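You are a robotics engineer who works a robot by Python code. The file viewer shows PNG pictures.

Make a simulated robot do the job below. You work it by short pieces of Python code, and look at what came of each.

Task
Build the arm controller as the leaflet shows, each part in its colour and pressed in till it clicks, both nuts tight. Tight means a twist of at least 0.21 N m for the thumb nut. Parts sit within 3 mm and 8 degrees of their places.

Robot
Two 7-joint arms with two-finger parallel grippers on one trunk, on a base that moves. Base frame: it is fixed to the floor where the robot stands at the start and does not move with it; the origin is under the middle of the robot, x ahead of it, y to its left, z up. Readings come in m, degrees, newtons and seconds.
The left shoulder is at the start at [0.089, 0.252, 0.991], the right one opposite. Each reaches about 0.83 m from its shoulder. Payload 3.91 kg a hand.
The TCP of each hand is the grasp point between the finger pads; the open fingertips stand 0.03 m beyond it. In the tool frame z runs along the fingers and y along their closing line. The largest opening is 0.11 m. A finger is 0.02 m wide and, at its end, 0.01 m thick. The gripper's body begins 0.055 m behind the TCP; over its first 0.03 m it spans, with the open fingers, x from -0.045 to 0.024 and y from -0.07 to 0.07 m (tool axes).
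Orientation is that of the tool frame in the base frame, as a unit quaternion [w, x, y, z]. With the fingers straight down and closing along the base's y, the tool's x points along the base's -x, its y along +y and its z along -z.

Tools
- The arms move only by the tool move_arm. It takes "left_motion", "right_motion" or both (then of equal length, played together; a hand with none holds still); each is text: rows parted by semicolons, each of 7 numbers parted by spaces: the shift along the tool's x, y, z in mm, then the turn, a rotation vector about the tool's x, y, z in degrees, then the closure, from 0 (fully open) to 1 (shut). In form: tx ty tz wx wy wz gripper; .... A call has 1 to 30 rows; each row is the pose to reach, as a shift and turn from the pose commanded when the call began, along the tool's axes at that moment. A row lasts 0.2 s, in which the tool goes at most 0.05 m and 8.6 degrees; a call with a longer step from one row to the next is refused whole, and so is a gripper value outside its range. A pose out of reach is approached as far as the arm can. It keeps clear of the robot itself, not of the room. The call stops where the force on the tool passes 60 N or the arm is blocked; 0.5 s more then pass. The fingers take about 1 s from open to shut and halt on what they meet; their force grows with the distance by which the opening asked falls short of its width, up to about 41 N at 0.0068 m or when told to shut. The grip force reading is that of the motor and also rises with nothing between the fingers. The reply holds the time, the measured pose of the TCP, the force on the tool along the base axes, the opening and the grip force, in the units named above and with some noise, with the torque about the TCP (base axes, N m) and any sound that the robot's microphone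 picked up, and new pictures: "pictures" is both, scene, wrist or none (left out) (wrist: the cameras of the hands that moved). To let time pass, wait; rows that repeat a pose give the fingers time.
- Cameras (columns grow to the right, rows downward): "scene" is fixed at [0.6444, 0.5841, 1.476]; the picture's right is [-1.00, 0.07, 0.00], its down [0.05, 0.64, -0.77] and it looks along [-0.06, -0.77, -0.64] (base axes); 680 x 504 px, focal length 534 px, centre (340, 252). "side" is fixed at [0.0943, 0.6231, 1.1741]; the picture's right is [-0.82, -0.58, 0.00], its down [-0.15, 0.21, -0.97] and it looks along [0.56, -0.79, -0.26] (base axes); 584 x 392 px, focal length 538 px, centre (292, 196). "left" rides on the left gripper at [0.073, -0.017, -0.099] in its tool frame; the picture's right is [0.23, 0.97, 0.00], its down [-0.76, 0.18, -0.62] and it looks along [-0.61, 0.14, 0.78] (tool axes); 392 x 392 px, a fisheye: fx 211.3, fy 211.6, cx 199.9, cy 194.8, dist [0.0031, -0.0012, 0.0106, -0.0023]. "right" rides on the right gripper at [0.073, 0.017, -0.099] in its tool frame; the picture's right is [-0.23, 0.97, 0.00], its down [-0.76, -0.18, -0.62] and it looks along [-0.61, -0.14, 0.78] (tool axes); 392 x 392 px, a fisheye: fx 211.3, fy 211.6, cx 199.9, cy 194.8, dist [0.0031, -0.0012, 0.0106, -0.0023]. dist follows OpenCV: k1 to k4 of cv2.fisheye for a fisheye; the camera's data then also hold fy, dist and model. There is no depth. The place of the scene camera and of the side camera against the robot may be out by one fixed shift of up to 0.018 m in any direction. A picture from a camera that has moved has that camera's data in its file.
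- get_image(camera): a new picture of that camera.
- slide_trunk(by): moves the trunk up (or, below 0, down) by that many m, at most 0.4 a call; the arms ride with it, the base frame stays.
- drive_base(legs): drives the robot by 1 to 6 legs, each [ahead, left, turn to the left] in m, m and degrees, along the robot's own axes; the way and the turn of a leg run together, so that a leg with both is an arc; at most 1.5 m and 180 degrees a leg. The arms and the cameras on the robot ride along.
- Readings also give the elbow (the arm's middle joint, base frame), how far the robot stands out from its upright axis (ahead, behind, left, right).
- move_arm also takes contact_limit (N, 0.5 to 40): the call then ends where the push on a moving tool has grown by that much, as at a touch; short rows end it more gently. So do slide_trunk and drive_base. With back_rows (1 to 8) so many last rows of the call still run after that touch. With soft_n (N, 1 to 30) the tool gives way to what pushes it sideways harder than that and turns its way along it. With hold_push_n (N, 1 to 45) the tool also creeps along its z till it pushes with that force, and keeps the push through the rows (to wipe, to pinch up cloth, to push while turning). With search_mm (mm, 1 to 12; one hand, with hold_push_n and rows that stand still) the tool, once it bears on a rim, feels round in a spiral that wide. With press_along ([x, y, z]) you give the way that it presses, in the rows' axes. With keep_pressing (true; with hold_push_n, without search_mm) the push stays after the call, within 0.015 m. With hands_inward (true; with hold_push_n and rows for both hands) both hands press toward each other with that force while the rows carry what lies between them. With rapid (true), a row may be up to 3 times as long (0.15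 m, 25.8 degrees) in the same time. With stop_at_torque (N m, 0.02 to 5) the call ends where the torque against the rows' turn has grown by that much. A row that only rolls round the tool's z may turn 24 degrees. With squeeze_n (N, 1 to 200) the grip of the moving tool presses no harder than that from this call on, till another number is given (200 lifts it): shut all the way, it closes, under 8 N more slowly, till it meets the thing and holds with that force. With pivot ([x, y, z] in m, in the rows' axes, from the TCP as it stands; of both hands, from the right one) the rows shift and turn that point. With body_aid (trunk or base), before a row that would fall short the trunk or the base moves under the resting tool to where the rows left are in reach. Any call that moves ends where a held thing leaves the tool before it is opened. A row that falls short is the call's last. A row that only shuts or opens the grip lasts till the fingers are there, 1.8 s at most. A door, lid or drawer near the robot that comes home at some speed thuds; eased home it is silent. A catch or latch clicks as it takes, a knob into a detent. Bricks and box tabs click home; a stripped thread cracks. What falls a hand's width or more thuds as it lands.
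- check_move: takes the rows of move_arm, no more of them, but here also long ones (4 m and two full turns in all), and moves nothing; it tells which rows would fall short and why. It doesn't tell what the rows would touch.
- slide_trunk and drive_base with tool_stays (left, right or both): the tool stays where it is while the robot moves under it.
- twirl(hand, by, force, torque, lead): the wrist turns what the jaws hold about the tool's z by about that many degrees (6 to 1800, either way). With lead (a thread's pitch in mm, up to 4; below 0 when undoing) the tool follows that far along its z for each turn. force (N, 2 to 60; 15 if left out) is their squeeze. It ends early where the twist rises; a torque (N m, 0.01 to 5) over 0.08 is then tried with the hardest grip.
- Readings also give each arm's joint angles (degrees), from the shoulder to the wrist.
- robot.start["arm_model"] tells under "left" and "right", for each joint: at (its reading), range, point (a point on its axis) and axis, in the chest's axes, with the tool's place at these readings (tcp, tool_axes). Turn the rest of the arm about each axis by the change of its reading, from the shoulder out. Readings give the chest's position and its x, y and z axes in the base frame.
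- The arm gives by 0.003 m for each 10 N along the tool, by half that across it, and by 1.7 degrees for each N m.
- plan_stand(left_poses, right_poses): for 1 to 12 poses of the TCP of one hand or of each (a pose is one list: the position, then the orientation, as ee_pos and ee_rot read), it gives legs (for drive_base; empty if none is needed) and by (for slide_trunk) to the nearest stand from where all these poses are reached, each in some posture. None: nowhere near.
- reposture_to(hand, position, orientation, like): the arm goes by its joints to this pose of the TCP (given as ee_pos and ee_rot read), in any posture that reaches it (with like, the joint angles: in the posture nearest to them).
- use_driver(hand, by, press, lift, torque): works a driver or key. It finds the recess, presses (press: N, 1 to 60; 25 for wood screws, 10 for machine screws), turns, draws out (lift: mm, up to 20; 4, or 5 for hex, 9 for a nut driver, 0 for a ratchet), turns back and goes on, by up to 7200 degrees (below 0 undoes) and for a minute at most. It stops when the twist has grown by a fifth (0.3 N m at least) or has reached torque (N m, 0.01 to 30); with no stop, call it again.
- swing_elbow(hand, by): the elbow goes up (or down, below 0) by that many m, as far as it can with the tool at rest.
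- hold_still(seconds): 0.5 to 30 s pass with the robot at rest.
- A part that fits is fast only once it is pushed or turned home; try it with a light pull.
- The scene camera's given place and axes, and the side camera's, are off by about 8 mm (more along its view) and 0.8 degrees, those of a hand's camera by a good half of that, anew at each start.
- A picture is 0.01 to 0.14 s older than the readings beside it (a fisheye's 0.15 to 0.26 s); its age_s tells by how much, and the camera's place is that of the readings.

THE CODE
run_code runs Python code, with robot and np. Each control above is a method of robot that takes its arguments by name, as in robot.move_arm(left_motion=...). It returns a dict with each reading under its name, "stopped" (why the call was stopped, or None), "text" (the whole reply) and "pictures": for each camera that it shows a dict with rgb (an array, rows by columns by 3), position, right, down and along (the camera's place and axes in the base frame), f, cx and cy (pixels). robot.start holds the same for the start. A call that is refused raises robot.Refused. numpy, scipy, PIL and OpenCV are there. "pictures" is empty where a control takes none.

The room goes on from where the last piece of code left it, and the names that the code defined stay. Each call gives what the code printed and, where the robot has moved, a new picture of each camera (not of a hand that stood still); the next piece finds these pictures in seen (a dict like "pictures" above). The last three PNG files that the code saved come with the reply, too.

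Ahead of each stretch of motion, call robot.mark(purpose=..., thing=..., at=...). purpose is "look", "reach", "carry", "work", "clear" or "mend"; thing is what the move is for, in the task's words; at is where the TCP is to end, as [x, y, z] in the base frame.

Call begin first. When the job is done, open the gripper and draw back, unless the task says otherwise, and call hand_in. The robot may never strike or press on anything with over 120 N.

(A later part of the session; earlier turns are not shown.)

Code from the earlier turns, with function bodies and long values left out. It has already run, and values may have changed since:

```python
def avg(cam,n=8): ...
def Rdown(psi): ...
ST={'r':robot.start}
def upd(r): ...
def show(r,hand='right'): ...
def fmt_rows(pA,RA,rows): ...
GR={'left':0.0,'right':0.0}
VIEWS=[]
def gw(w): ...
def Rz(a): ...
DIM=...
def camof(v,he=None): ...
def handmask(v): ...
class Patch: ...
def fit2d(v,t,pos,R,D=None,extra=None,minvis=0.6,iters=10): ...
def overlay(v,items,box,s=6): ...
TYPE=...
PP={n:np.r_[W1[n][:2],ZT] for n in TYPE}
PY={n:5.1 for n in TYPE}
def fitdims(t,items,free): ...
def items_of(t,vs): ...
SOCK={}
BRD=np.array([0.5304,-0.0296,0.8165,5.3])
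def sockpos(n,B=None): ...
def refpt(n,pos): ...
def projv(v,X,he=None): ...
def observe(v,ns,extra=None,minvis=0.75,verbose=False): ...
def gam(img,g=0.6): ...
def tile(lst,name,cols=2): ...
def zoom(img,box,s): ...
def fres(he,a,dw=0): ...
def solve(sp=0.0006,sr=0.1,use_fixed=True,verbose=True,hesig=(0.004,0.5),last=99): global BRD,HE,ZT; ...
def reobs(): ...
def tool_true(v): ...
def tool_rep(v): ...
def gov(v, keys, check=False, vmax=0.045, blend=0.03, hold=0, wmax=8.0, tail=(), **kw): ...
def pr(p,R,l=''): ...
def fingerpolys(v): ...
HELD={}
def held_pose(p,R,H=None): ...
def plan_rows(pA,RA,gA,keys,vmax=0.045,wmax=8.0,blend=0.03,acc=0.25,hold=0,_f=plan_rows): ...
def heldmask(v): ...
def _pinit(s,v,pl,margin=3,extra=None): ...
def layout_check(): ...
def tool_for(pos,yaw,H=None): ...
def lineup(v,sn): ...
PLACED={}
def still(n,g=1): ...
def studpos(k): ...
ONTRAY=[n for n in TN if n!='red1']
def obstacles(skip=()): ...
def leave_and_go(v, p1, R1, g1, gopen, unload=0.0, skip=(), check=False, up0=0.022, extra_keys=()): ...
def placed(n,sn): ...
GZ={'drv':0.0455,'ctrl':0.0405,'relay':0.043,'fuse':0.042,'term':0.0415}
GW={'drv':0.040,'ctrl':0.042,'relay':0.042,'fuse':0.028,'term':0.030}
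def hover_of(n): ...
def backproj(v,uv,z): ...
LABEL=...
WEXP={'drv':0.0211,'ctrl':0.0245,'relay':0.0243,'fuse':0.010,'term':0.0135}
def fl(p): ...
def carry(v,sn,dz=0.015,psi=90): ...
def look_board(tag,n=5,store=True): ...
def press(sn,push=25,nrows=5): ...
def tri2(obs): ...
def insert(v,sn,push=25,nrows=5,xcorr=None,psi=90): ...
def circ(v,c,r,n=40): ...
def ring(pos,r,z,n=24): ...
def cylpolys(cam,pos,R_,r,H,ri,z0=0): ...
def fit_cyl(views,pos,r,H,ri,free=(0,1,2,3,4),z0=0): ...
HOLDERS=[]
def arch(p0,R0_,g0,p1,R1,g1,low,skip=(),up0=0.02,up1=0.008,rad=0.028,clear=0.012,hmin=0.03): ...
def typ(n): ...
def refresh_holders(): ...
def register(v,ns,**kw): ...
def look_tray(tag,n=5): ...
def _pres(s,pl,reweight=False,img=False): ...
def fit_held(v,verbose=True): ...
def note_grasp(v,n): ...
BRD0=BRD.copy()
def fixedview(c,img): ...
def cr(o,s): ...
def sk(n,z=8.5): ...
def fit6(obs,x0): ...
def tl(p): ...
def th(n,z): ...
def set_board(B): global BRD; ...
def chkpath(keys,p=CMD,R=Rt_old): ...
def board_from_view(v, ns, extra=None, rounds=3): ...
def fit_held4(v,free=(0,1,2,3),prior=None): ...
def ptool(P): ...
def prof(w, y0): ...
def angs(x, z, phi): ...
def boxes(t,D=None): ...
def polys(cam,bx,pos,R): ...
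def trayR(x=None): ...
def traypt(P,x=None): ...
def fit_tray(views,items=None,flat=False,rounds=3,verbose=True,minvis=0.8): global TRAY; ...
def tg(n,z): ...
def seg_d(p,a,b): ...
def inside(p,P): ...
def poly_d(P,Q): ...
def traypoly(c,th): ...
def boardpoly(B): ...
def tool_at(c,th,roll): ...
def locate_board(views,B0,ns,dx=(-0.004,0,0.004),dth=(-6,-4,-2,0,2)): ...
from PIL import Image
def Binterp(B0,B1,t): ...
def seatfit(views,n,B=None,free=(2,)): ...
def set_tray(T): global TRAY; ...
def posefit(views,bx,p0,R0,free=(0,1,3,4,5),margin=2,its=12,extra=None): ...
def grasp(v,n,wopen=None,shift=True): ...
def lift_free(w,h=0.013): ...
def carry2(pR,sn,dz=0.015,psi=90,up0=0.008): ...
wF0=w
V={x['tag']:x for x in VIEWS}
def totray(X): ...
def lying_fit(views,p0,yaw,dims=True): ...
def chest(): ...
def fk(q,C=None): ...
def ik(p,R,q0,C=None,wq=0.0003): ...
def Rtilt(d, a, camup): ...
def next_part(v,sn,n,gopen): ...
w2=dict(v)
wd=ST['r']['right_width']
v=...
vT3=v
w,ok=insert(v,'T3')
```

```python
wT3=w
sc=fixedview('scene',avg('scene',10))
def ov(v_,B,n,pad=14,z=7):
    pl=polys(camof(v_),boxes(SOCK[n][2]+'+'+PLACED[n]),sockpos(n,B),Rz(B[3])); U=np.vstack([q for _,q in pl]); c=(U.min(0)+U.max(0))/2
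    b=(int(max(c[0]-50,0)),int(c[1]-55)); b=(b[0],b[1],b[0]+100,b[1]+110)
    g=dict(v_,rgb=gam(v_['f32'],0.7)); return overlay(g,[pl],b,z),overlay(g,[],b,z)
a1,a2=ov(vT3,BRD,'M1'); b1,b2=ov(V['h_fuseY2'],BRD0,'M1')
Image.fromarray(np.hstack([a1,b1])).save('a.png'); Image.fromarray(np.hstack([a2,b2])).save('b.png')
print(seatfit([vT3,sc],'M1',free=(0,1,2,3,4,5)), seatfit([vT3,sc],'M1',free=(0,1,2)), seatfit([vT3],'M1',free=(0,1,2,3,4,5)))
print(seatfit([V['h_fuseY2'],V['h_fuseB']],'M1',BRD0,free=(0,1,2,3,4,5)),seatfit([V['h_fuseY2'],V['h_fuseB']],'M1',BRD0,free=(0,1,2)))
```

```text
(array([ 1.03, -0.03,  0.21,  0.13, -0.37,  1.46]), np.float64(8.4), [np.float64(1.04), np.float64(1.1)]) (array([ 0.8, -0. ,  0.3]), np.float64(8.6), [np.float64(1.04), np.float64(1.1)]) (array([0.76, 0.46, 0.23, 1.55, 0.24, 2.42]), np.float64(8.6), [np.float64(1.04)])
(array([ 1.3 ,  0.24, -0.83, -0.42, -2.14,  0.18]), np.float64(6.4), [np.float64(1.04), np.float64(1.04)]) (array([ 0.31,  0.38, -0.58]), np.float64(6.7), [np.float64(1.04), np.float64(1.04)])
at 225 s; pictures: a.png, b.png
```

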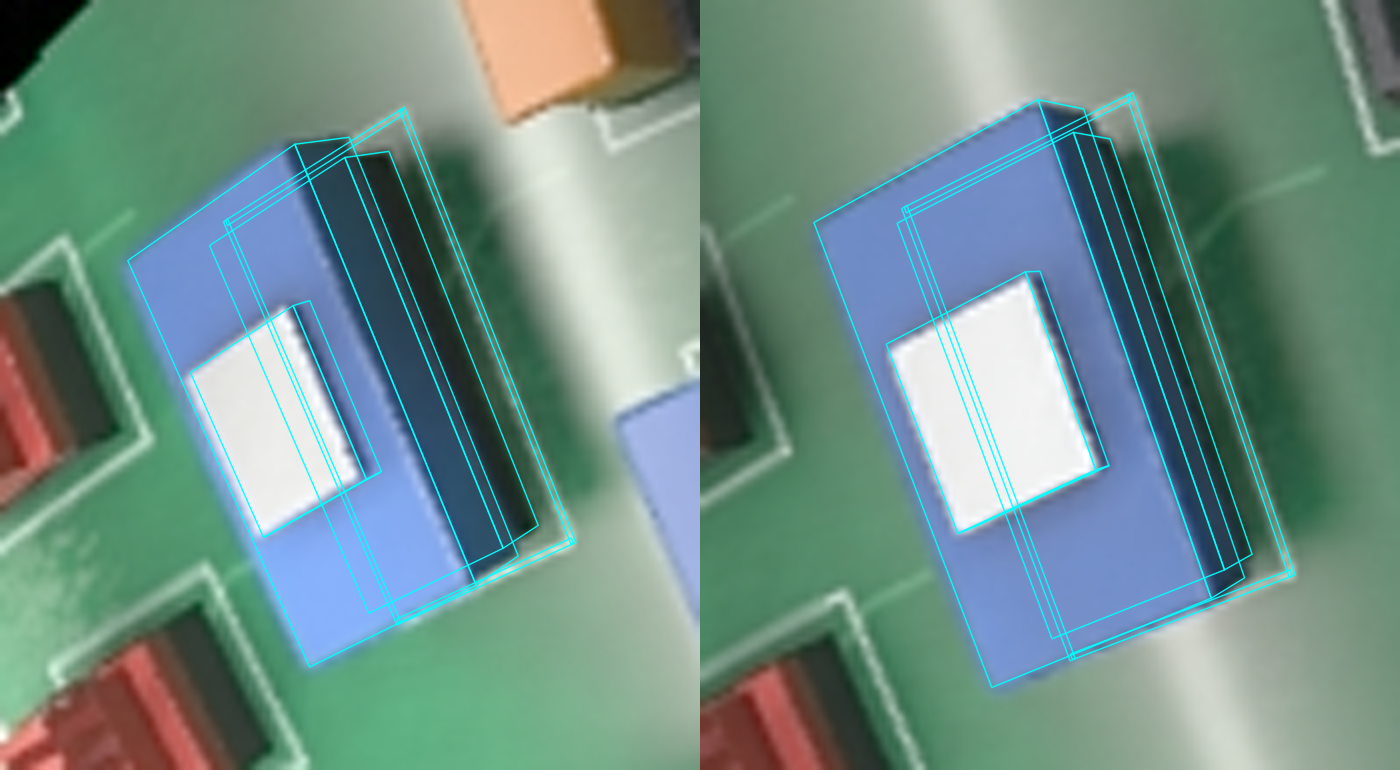

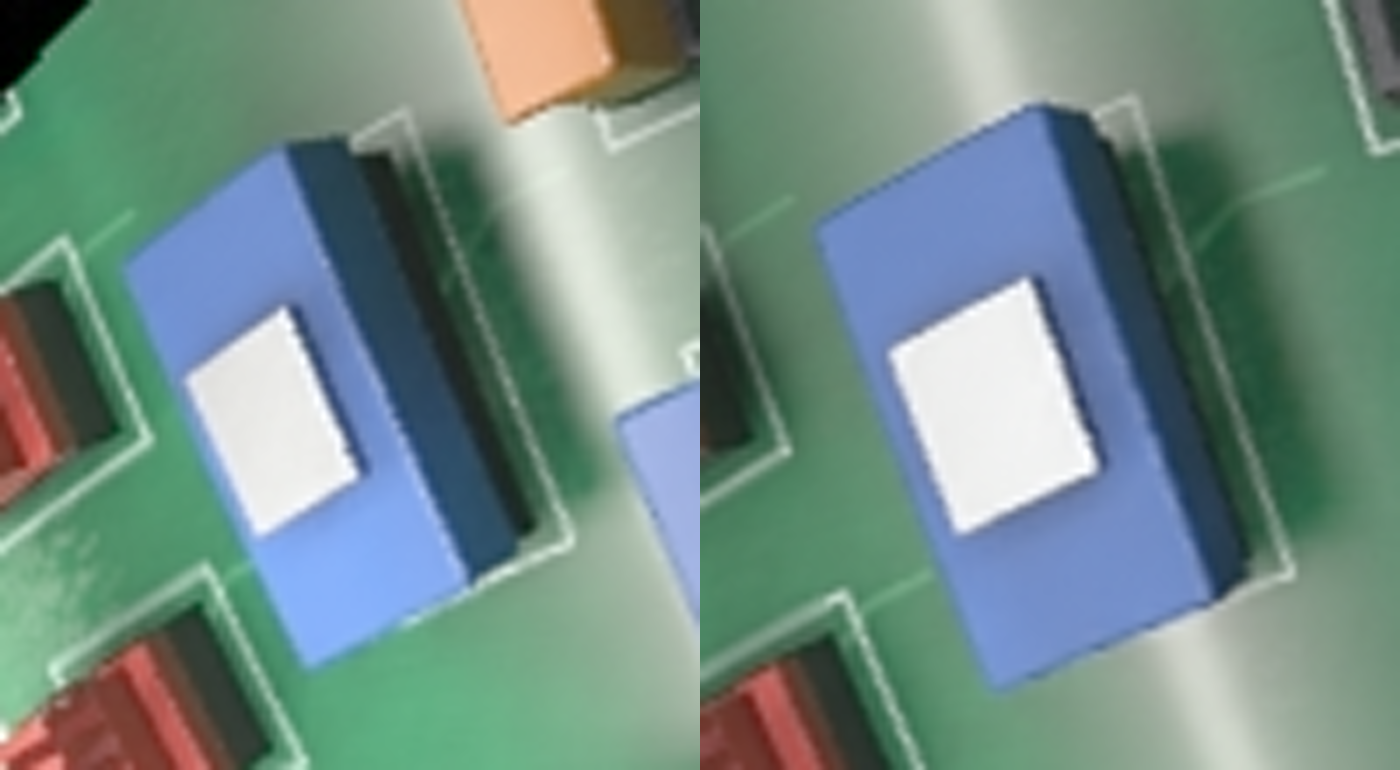

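```python
placed('term4','T3')
top=PP['M1']+[0,0,0.0237+0.0315]
robot.mark(purpose='mend',thing='press the controller once more after the mishap',at=fl(top))
r=leave_and_go(wT3,top+[0,0,0.006],Rdown(BRD[3]+90),0.98,gw(0.026),unload=0.012,skip=('T3','M1')); show(r)
v=look_board('pre_M1b',3); pr(*tool_true(v),'true'); print(top)
p,R=tool_true(v)
if np.linalg.norm((p-top)[:2])<0.004 and p[2]-top[2]>0.002:
    rows=[(np.r_[top[:2],top[2]+0.002],Rdown(BRD[3]+90),0.98)]*6
    r=upd(robot.move_arm(right_motion=fmt_rows(p,R,rows),hold_push_n=28,pictures='none')); show(r)
    w=look_board('p_M1b',3,store=False); pr(*tool_true(w),'true')
```

```text
12 rows, top 0.903 every row is in reach
t 227.5 stop None p [ 0.5418 -0.0374  0.881 ] yaw 95.27 tilt [0.15 0.17] F [-1.9, -0.1, -0.4] M [0.0, 0.06, -0.02] w 0.0017 gf 0.1
   q [112.0, 26.0, -82.9, 113.0, 83.7, -95.8, -5.1] elb [0.5122, -0.3456, 1.0394] chest [0.1603, 0.0038, 1.0952]
   >> right joints allow a turn about the tool's z of: [180.0, -160.0]
   >> stops so far: 1
reg pre_M1b d [-0.8 -1.  -0.6] [-0.02  0.07  0.05] T0(-0.1,0.1) T1(-0.0,0.2) T2(-0.1,0.1) D2(0.1,-0.2) D1(0.1,-0.0) D0(-0.1,0.1) M0(-0.0,-0.4) F3(0.0,-0.1) F2(0.0,0.1) F1(0.0,0.1) F0(-0.1,-0.2) T3(0.2,0.0)
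true [ 0.5437 -0.0362  0.8805] yaw 95.44 tilt [0.17 0.27]
[ 0.542  -0.0352  0.8738]
t 228.9 stop None p [ 0.5401 -0.0368  0.8726] yaw 94.78 tilt [ 0.58 -0.22] F [-1.5, -4.7, 27.1] M [-0.09, 0.06, -0.01] w 0.0017 gf 0.6
   q [111.2, 25.6, -83.4, 112.9, 82.5, -95.7, -4.4] elb [0.5116, -0.3409, 1.0361] chest [0.159, 0.0022, 1.0947]
   >> right joints allow a turn about the tool's z of: [180.0, -160.0]
   >> stops so far: 1
reg p_M1b d [-0.2 -0.9 -1.3] [-0.06  0.05  0.17] T0(-0.2,-0.0) T1(-0.1,0.2) T2(-0.0,0.2) D2(0.4,-0.3) D1(-0.0,-0.1) D0(-0.4,0.2) M0(0.4,0.0) F3(0.1,-0.1) F2(-0.0,0.2) F1(0.1,0.0) F0(-0.2,-0.3) T3(0.1,-0.0)
true [ 0.5414 -0.0354  0.8736] yaw 94.95 tilt [ 0.52 -0.16]
at 229 s; pictures: scene, right, side
```

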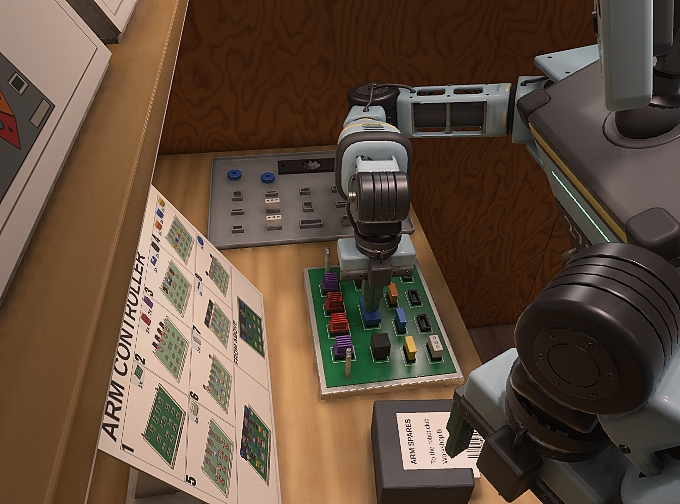

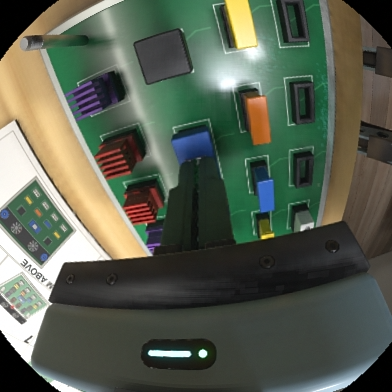

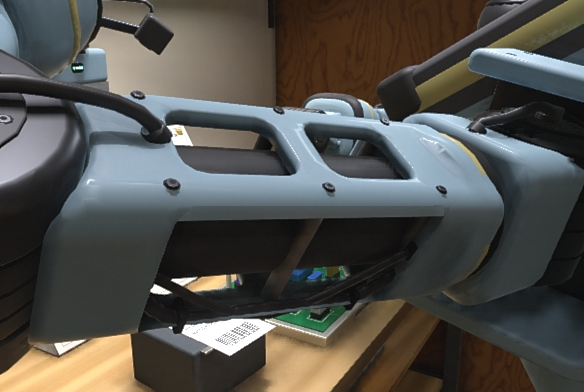

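```python
n='term3'
p,R=tool_true(w); pc=p-[0,0,0.012]
keys,zmax=arch(p,R,0.98,hover_of(n),Rdown(PY[n]),gw(GW['term']),0.0315,skip=('M1',),up0=0.015)
rows=[(p+[0,0,0.002],R,0.98)]+plan_rows(p+[0,0,0.002],R,0.98,keys,blend=0,hold=2)
txt=fmt_rows(pc,R,rows); c=robot.check_move(right_motion=txt)['text']; print(len(rows),zmax,c)
if 'every' in c:
    robot.mark(purpose='reach',thing=LABEL[n],at=fl(PP[n]+[0,0,GZ['term']]))
    r=upd(robot.move_arm(right_motion=txt,pictures='none')); GR['right']=gw(GW['term']); show(r)
    v=look_tray('pre_'+n); pr(*tool_true(v),'true'); print('aim',hover_of(n))
    w2=dict(v); w2['rgb']=gam(v['f32'],0.8)
    Image.fromarray(overlay(w2,[polys(camof(v),boxes(typ(k)),PP[k],Rz(PY[k])) for k in ONTRAY+HOLDERS],(0,0,392,280),3.5)).save('a.png')
```

```text
19 0.9291910388590846 every row is in reach
t 232.8 stop None p [ 0.7124 -0.3671  0.8673] yaw 4.36 tilt [-0.47  0.21] F [0.2, -0.7, 0.6] M [0.0, 0.02, 0.03] w 0.0301 gf 0.0
   q [109.0, 54.5, -76.3, 79.2, 82.9, -92.9, 23.3] elb [0.427, -0.4839, 1.0486] chest [0.1616, 0.0042, 1.0947]
   >> right joints allow a turn about the tool's z of: [150.0, -190.0]
   >> stops so far: 1
reg pre_term3 d [ 1.   1.6 -0.5] [ 0.06  0.02 -0.07] term1(0.4,0.2) term3(0.7,0.0) H_fuseY2(-0.2,-0.2) H_fuseO(0.0,-0.4) H_rel1(-0.2,0.2) H_rel2(-0.0,-0.0) H_ctrl(-0.2,0.0) H_pur1(-0.2,0.0)
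true [ 0.7126 -0.3673  0.8672] yaw 4.40 tilt [-0.32  0.18]
aim [ 0.7135 -0.3653  0.8686]
at 233 s; pictures: scene, right, side, a.png
```

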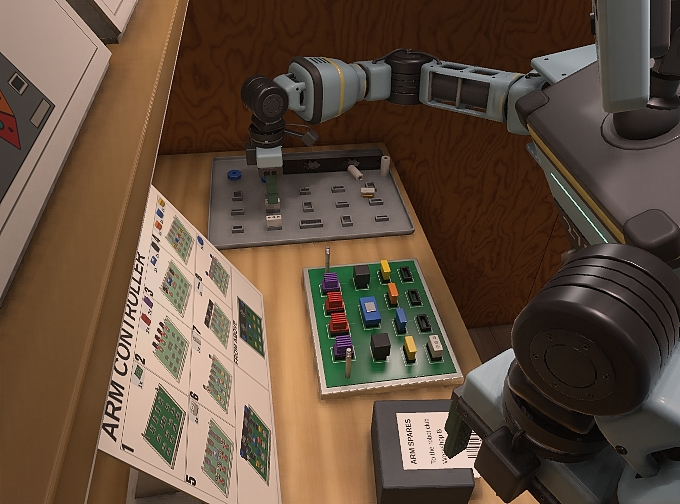

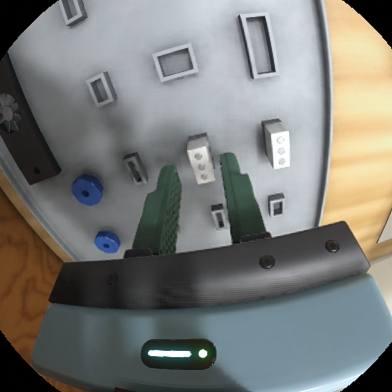

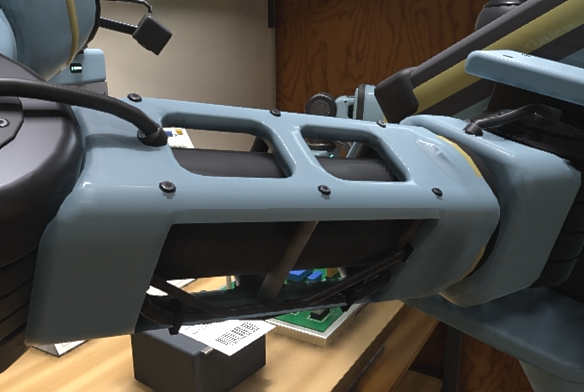

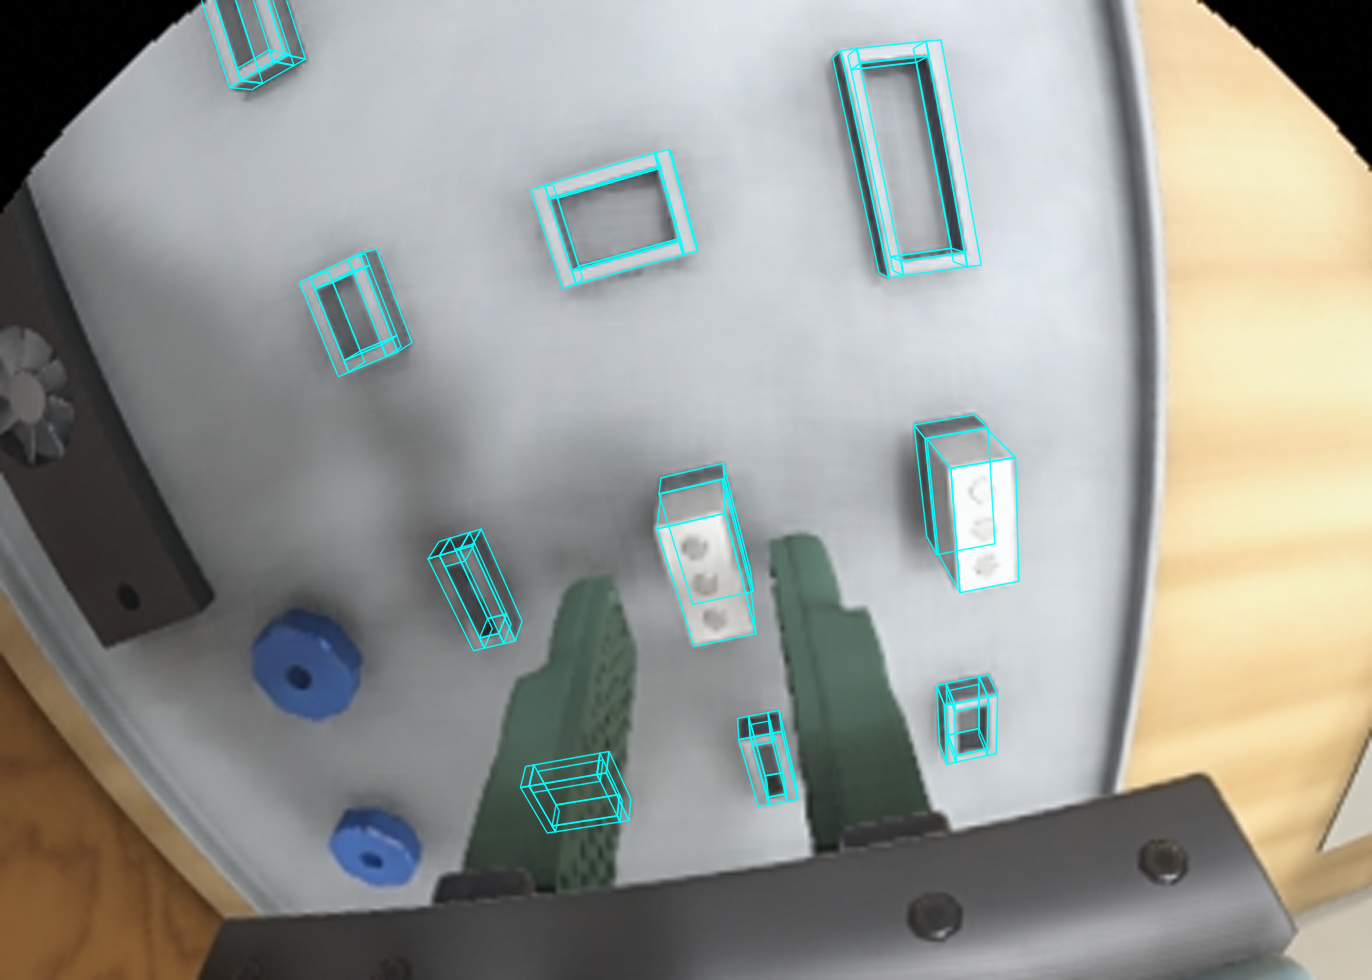

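```python
def pick_and_carry(v,n,sn):
    w,ok=grasp(v,n); print('grip ok',ok)
    if not ok: return None
    robot.mark(purpose='carry',thing=LABEL[n],at=fl(tool_for(PP[sn],BRD[3]+90)[0]))
    pR,ok=lift_free(w); print('free',ok)
    return carry2(pR,sn) if ok else None
v=pick_and_carry(v,'term3','T2')
```

```text
part shift [-0.12 -0.49]
t 234.3 stop None p [ 0.7116 -0.3665  0.8464] yaw 4.81 tilt [ 0.12 -0.22] F [0.7, 0.9, 0.4] M [-0.01, 0.04, 0.0] w 0.0131 gf 41.3
   q [108.7, 54.5, -79.1, 79.5, 82.7, -89.6, 23.6] elb [0.4277, -0.4828, 1.0441] chest [0.1606, 0.0027, 1.0929]
   >> right joints allow a turn about the tool's z of: [150.0, -190.0]
   >> stops so far: 1
reg g_term3 d [0.  0.7 0.9] [ 0.05 -0.04 -0.04] term1(0.7,0.1) H_fuseO(0.1,-0.1) H_rel1(-0.2,0.1) H_rel2(-0.0,-0.2) H_ctrl(-0.3,0.1) H_pur1(-0.0,0.0)
in hand [-0.44  0.12 44.64] pitch -0.22
held offset (tool x,y mm) [-0.2  0.1] rms 7.9
grip ok True
t 235.3 stop None p [ 0.7104 -0.3641  0.8613] yaw 4.81 tilt [ 0.12 -0.22] F [-0.1, 0.9, 0.5] M [0.0, 0.03, 0.03] w 0.013 gf 41.5
   q [109.8, 54.6, -78.4, 79.9, 83.0, -91.3, 23.9] elb [0.4285, -0.4852, 1.0457] chest [0.1606, 0.0028, 1.0929]
   >> right joints allow a turn about the tool's z of: [150.0, -190.0]
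   >> stops so far: 1
free True
18 every row is in reach top 0.925
t 239.0 stop None p [ 0.4528 -0.0133  0.8784] yaw 95.27 tilt [-0.32 -0.01] F [0.6, -0.8, 0.1] M [0.04, 0.0, -0.01] w 0.013 gf 41.3
   q [111.3, 20.7, -84.3, 125.3, 84.3, -96.7, 12.5] elb [0.5209, -0.3143, 1.0335] chest [0.1616, 0.0034, 1.0939]
   >> right joints allow a turn about the tool's z of: [160.0, -180.0]
   >> stops so far: 1
reg h_term3 d [-0.3 -1.2  0.9] [-0.09  0.27  0.07] T1(0.0,0.3) D2(0.2,-0.1) D3(0.1,-0.1) D1(0.1,-0.0) D0(0.3,-0.1) M1(0.4,0.1) M2(-0.1,0.2) M0(-0.2,-0.1) F2(0.0,0.1) F1(-0.2,-0.1) F0(-0.4,-0.3)
held offset (tool x,y mm) [-0.52 -0.14] rms 7.8
part - socket (board x,y,z mm) [-0.19  0.31 16.51] yaw 0.37 tilt [0.59 0.08]
at 239 s; pictures: scene, right, side, a.png
```

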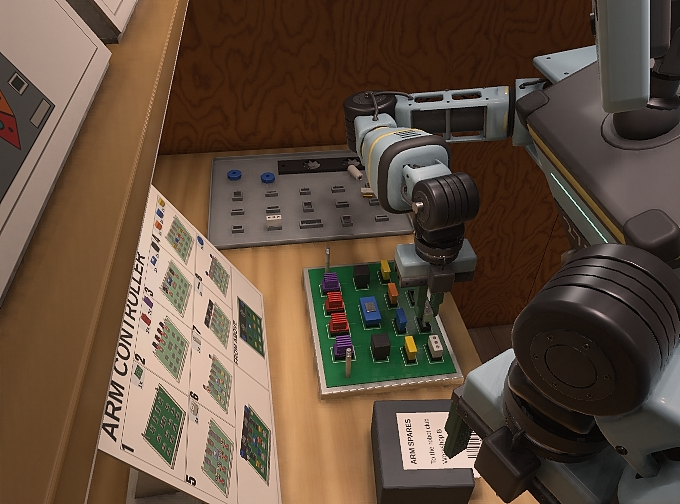

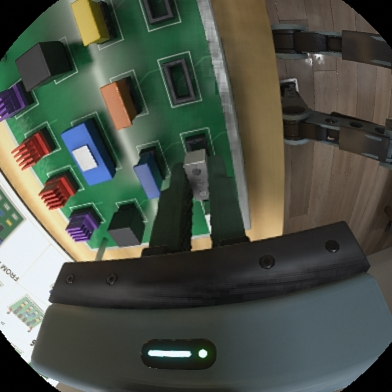

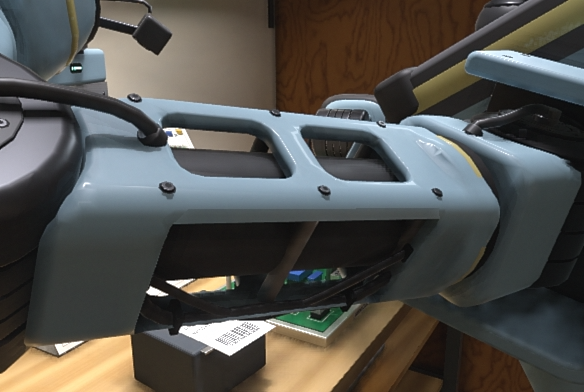

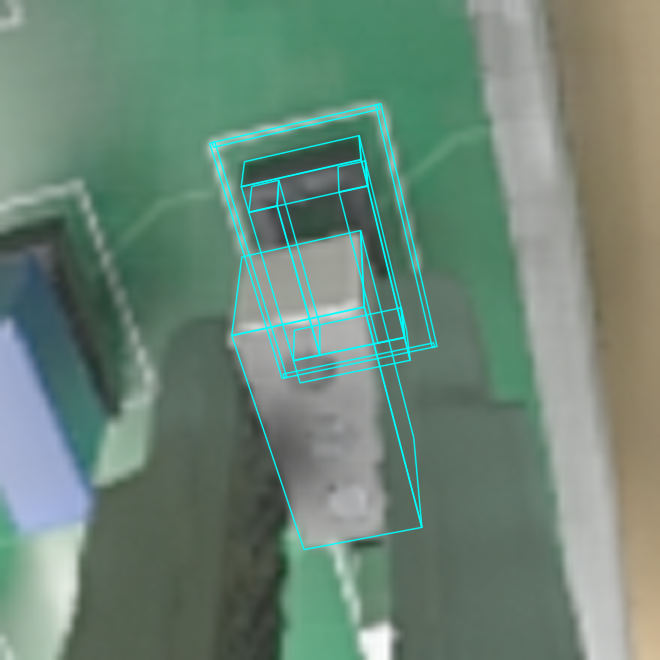

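```python
w,ok=insert(v,'T2'); print(ok)
if ok:
    v=next_part(w,'T2','term1',0.026)
    w2=dict(v); w2['rgb']=gam(v['f32'],0.8)
    Image.fromarray(overlay(w2,[polys(camof(v),boxes(typ(k)),PP[k],Rz(PY[k])) for k in ONTRAY+HOLDERS],(0,0,392,280),3)).save('a.png')
```

```text
t 240.4 stop None p [ 0.453  -0.0139  0.8665] yaw 94.62 tilt [0.4  0.26] F [1.2, -0.4, 6.8] M [0.0, -0.05, 0.01] w 0.013 gf 41.5
   q [110.3, 20.9, -85.5, 125.7, 81.9, -96.2, 13.2] elb [0.5168, -0.3166, 1.0285] chest [0.1616, 0.0033, 1.094]
   >> right joints allow a turn about the tool's z of: [160.0, -180.0]
   >> stops so far: 1
depth by the arm: 4.6
t 241.5 stop None p [ 0.4526 -0.0131  0.8623] yaw 94.78 tilt [0.64 0.19] F [-0.3, -2.2, 25.9] M [-0.15, -0.03, -0.01] w 0.0129 gf 41.1
   q [109.7, 20.9, -86.0, 125.4, 80.9, -95.9, 12.9] elb [0.5191, -0.3148, 1.022] chest [0.1602, 0.0035, 1.0946]
   >> right joints allow a turn about the tool's z of: [160.0, -180.0]
   >> heard: snap
   >> stops so far: 1
reg p_term3 d [-0.7 -0.9 -0.1] [-0.19  0.32  0.14] T1(-0.0,0.4) D2(0.2,-0.1) D3(0.2,-0.2) D1(0.2,0.0) M1(0.6,0.0) M2(0.0,0.2) M0(-0.1,-0.1) F2(-0.1,0.1) F1(-0.2,-0.2) F0(-0.4,-0.4)
part - socket (board x,y,z mm) [-0.17  0.09 -0.18] yaw -0.10 tilt [-0.19  0.09]
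True
21 rows, top 0.926 every row is in reach
t 246.0 stop None p [ 0.7055 -0.3078  0.8702] yaw 4.59 tilt [-0.    0.11] F [0.1, -0.6, 0.0] M [-0.02, -0.01, -0.03] w 0.0299 gf 0.0
   q [110.1, 50.7, -77.2, 84.7, 82.9, -93.6, 32.4] elb [0.4418, -0.4699, 1.0453] chest [0.1615, 0.0037, 1.093]
   >> right joints allow a turn about the tool's z of: [140.0, -200.0]
   >> stops so far: 1
reg pre_term1 d [ 1.2 -0.5  0.4] [ 0.06 -0.09 -0.15] term1(0.4,-0.1) H_fuseO(0.1,-0.2) H_term3(-0.3,0.1) H_rel1(-0.1,0.2) H_rel2(0.1,-0.2) H_ctrl(-0.2,0.1) H_red2(-0.0,0.0) H_pur1(0.0,0.1)
true [ 0.7068 -0.3078  0.871 ] yaw 4.46 tilt [0.1  0.12]
aim [ 0.7085 -0.3056  0.8686]
at 246 s; pictures: scene, right, side, a.png
```

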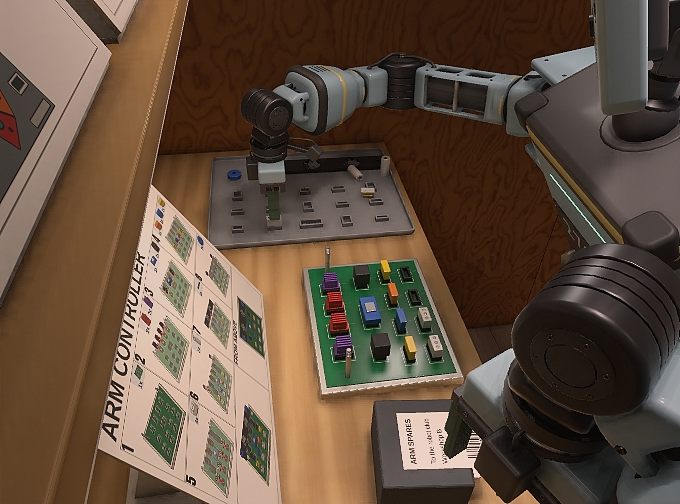

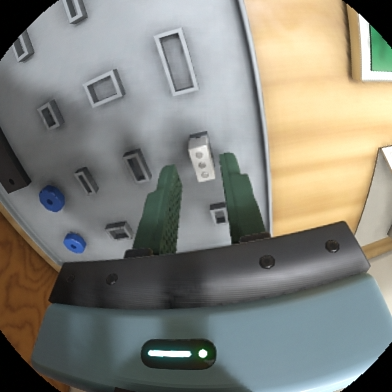

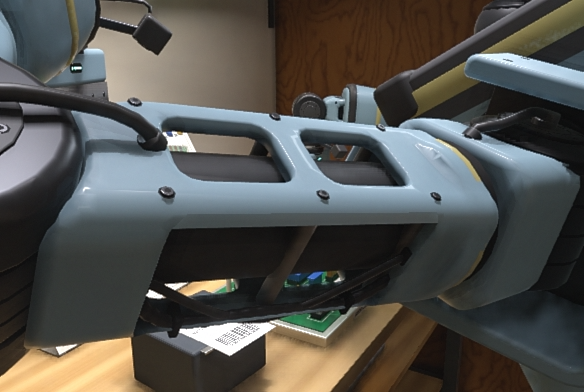

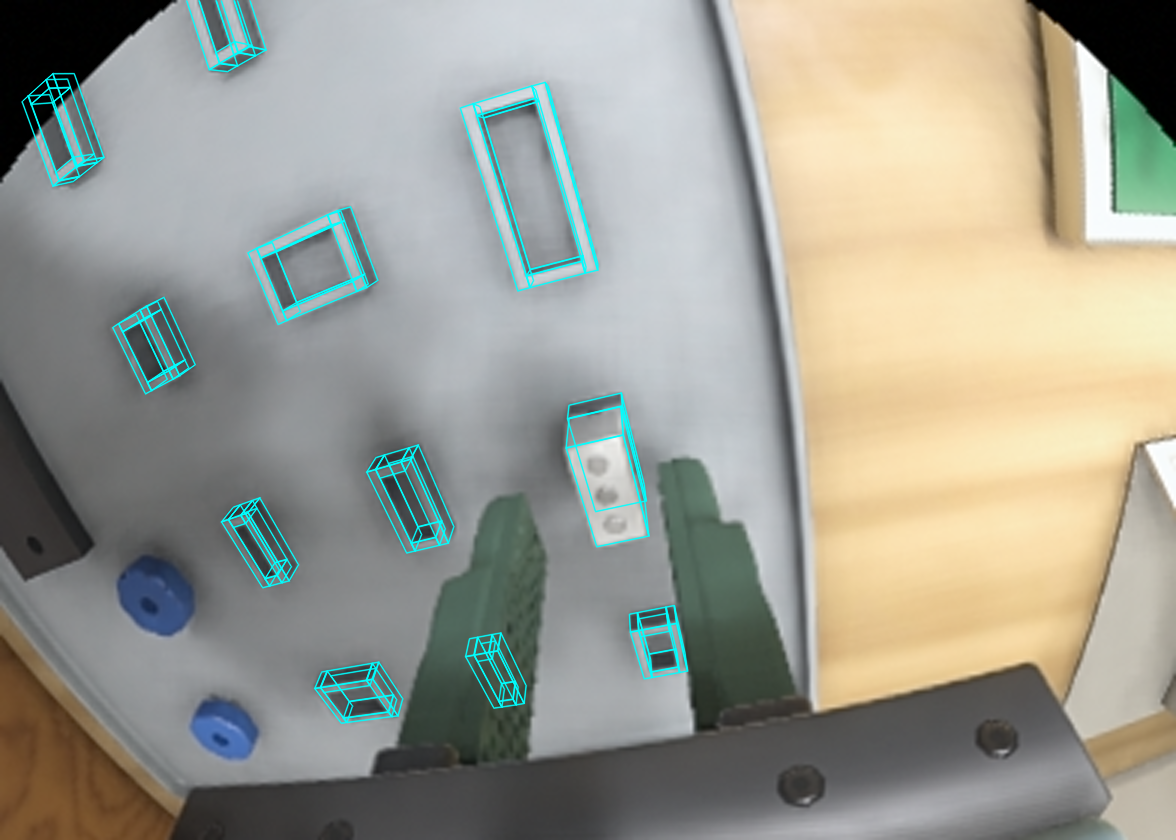

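```python
v=pick_and_carry(v,'term1','T1')
```

```text
part shift [-0.   -0.33]
t 247.7 stop None p [ 0.707  -0.3063  0.8445] yaw 4.93 tilt [-0.    0.11] F [0.2, -0.7, 0.5] M [-0.01, 0.03, 0.02] w 0.0125 gf 41.4
   q [108.3, 50.1, -79.1, 83.6, 82.0, -90.2, 31.7] elb [0.4414, -0.4655, 1.0408] chest [0.162, 0.0044, 1.0932]
   >> right joints allow a turn about the tool's z of: [140.0, -200.0]
   >> stops so far: 1
reg g_term1 d [1.3 1.3 0.4] [0.04 0.02 0.02] H_fuseO(0.3,-0.0) H_term3(-0.4,0.1) H_rel2(-0.1,-0.1) H_ctrl(0.1,0.1) H_red2(0.2,-0.0) H_pur1(-0.0,-0.0)
in hand [ 0.09  0.16 43.07] pitch -0.10
held offset (tool x,y mm) [0.36 0.17] rms 7.9
grip ok False
at 248 s; pictures: scene, right, side
```

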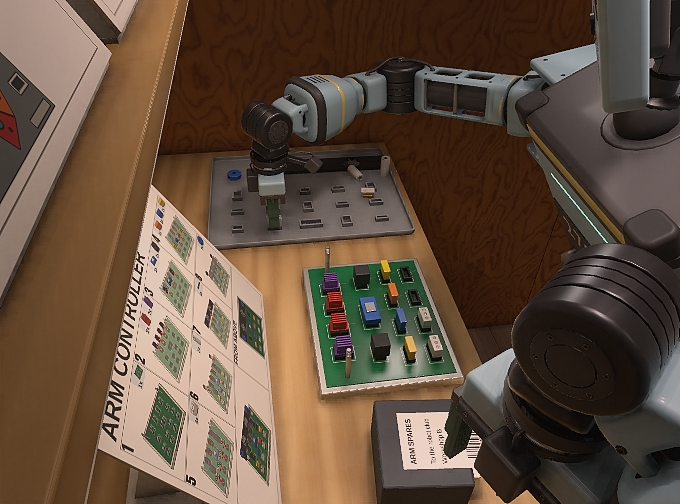

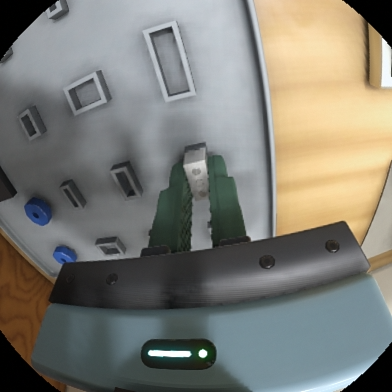

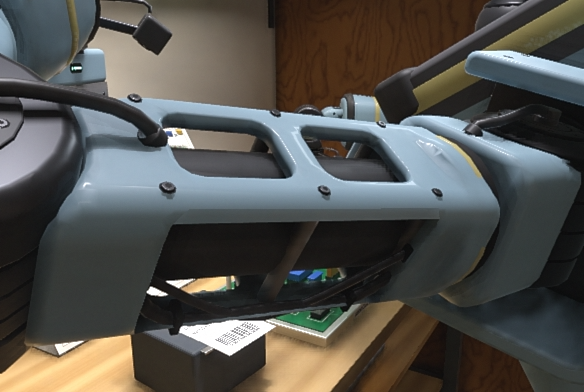

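```python
w=VIEWS[-1]; print(w['tag'])
robot.mark(purpose='carry',thing=LABEL['term1'],at=fl(tool_for(PP['T1'],BRD[3]+90)[0]))
pR,ok=lift_free(w); print('free',ok)
if ok: v=carry2(pR,'T1')
```

```text
g_term1
t 248.7 stop None p [ 0.7073 -0.3056  0.8586] yaw 4.81 tilt [-0.    0.11] F [-1.0, -0.3, -0.8] M [-0.02, 0.01, 0.01] w 0.0125 gf 40.7
   q [109.3, 50.1, -78.4, 84.0, 82.5, -91.9, 32.0] elb [0.446, -0.4653, 1.0438] chest [0.162, 0.0044, 1.0932]
   >> right joints allow a turn about the tool's z of: [140.0, -200.0]
   >> stops so far: 1
free True
18 every row is in reach top 0.923
t 252.5 stop None p [ 0.4596 -0.0696  0.8779] yaw 94.62 tilt [-0.32 -0.17] F [-0.3, 0.7, 0.4] M [0.02, -0.01, 0.03] w 0.0125 gf 41.3
   q [109.9, 31.3, -82.9, 131.3, 84.2, -97.3, 8.3] elb [0.5018, -0.3719, 1.032] chest [0.1612, 0.0042, 1.0955]
   >> right joints allow a turn about the tool's z of: [160.0, -180.0]
   >> stops so far: 1
reg h_term1 d [-0.  -0.5 -0.2] [-0.06  0.11  0.17] T0(0.1,0.1) D2(0.2,-0.0) D1(0.1,-0.0) D0(0.2,-0.2) M1(0.3,0.1) M0(-0.5,0.1) F1(-0.0,0.1) F0(-0.4,-0.2)
held offset (tool x,y mm) [0.18 0.09] rms 7.5
part - socket (board x,y,z mm) [ 1.47  3.3  16.01] yaw -0.15 tilt [0.38 0.2 ]
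at 253 s; pictures: scene, right, side, a.png
```

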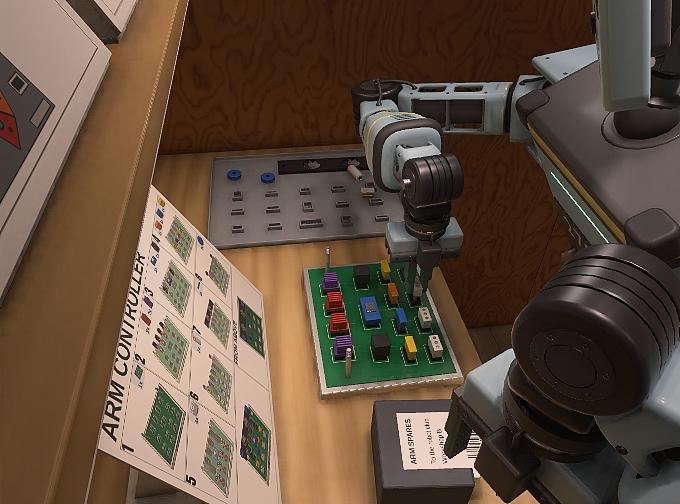

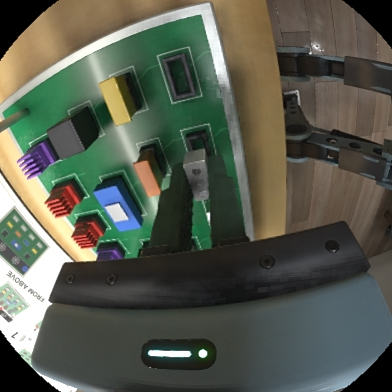

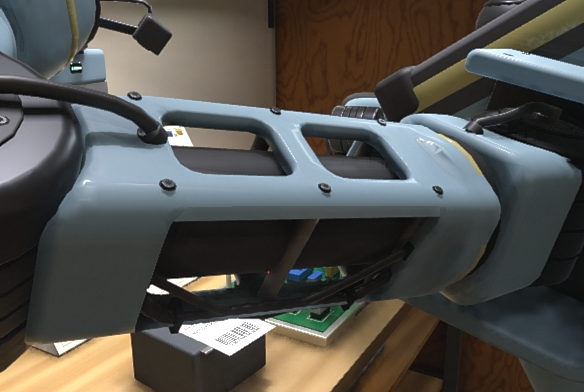

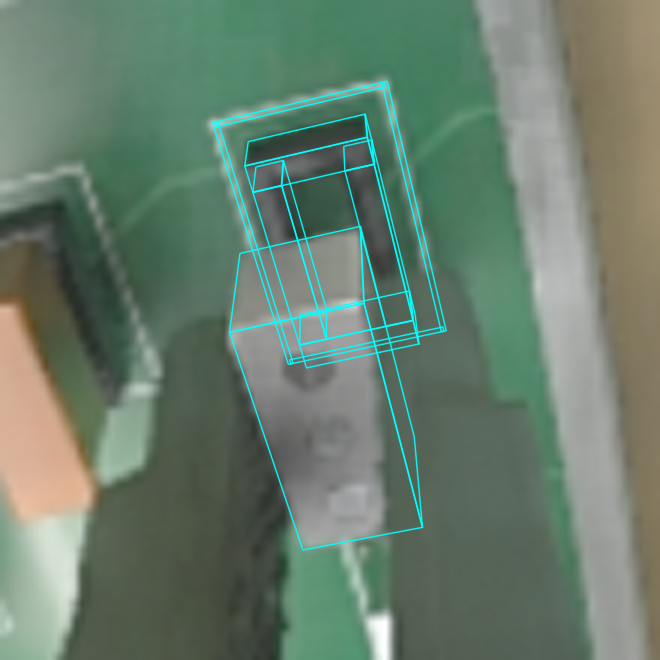

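```python
w,ok=insert(v,'T1'); print(ok); wT1=w
```

```text
t 253.9 stop None p [ 0.4591 -0.0739  0.8664] yaw 95.19 tilt [0.15 0.33] F [-1.6, -0.4, 6.7] M [-0.04, 0.09, 0.0] w 0.0125 gf 40.9
   q [108.5, 32.4, -83.9, 132.1, 81.7, -96.3, 7.5] elb [0.4971, -0.3789, 1.0248] chest [0.1602, 0.0045, 1.0956]
   >> right joints allow a turn about the tool's z of: [160.0, -180.0]
   >> stops so far: 1
depth by the arm: 4.5
t 255.1 stop None p [ 0.4577 -0.0719  0.8611] yaw 95.43 tilt [ 0.41 -0.06] F [-4.4, -1.9, 26.3] M [-0.25, 0.13, 0.0] w 0.0125 gf 41.4
   q [108.0, 32.2, -84.5, 131.9, 80.7, -96.2, 7.3] elb [0.4967, -0.3767, 1.0214] chest [0.1601, 0.0048, 1.0954]
   >> right joints allow a turn about the tool's z of: [170.0, -180.0]
   >> heard: snap
   >> stops so far: 1
reg p_term1 d [-1.4 -0.3 -0.4] [-0.07  0.21  0.01] T0(0.1,0.2) D2(0.1,-0.1) D1(0.1,-0.1) D0(0.2,-0.3) M1(0.4,0.1) M0(-0.4,0.1) F1(-0.1,0.2) F0(-0.3,-0.4)
part - socket (board x,y,z mm) [-0.05 -0.04 -0.39] yaw 0.39 tilt [-0.25 -0.03]
True
at 255 s; pictures: scene, right, side
```

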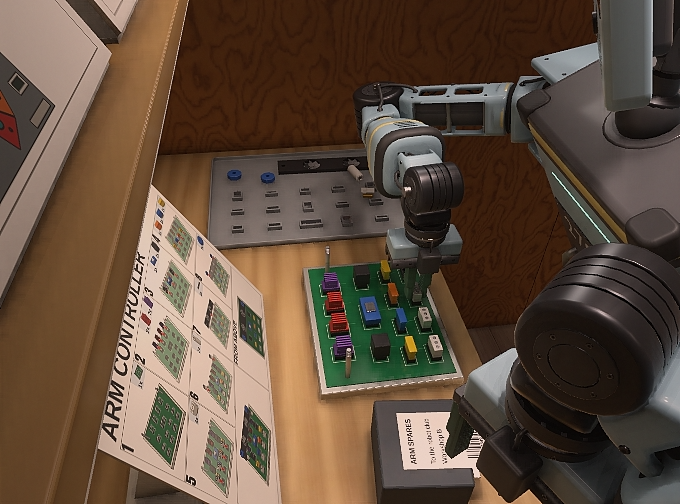

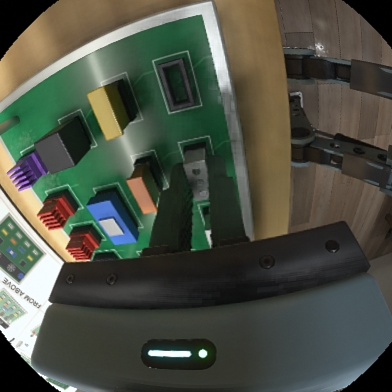

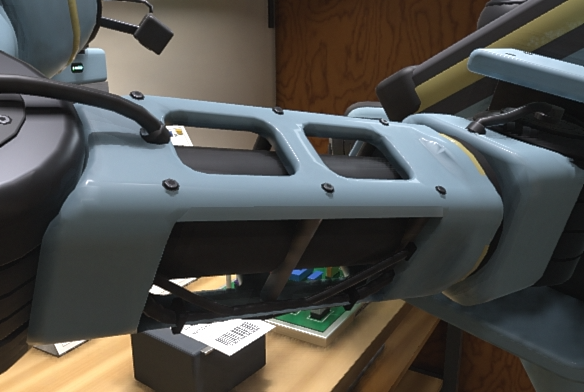

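```python
V={x['tag']:x for x in VIEWS}
va,vb,vc,vd,ve,vf=[V[k] for k in('pre_fuseY1','g_fuseY1','pre_term4','g_term4','pre_term3','g_term3')]
ims=[overlay(dict(w_,rgb=gam(w_['f32'],0.6)),[],b,4) for w_,b in[(vc,(0,10,175,270)),(vd,(0,10,175,270))]]
Image.fromarray(np.hstack(ims)).save('a.png')
ims=[overlay(dict(w_,rgb=gam(w_['f32'],0.6)),[],b,5) for w_,b in[(ve,(0,60,140,270)),(vf,(0,60,140,270))]]
Image.fromarray(np.hstack(ims)).save('b.png')
sc=fixedview('scene',avg('scene',10))
Image.fromarray(overlay(dict(sc,rgb=gam(sc['f32'],0.6)),[],(200,140,420,260),6)).save('c.png')
```

```text
at 255 s; pictures: a.png, b.png, c.png
```

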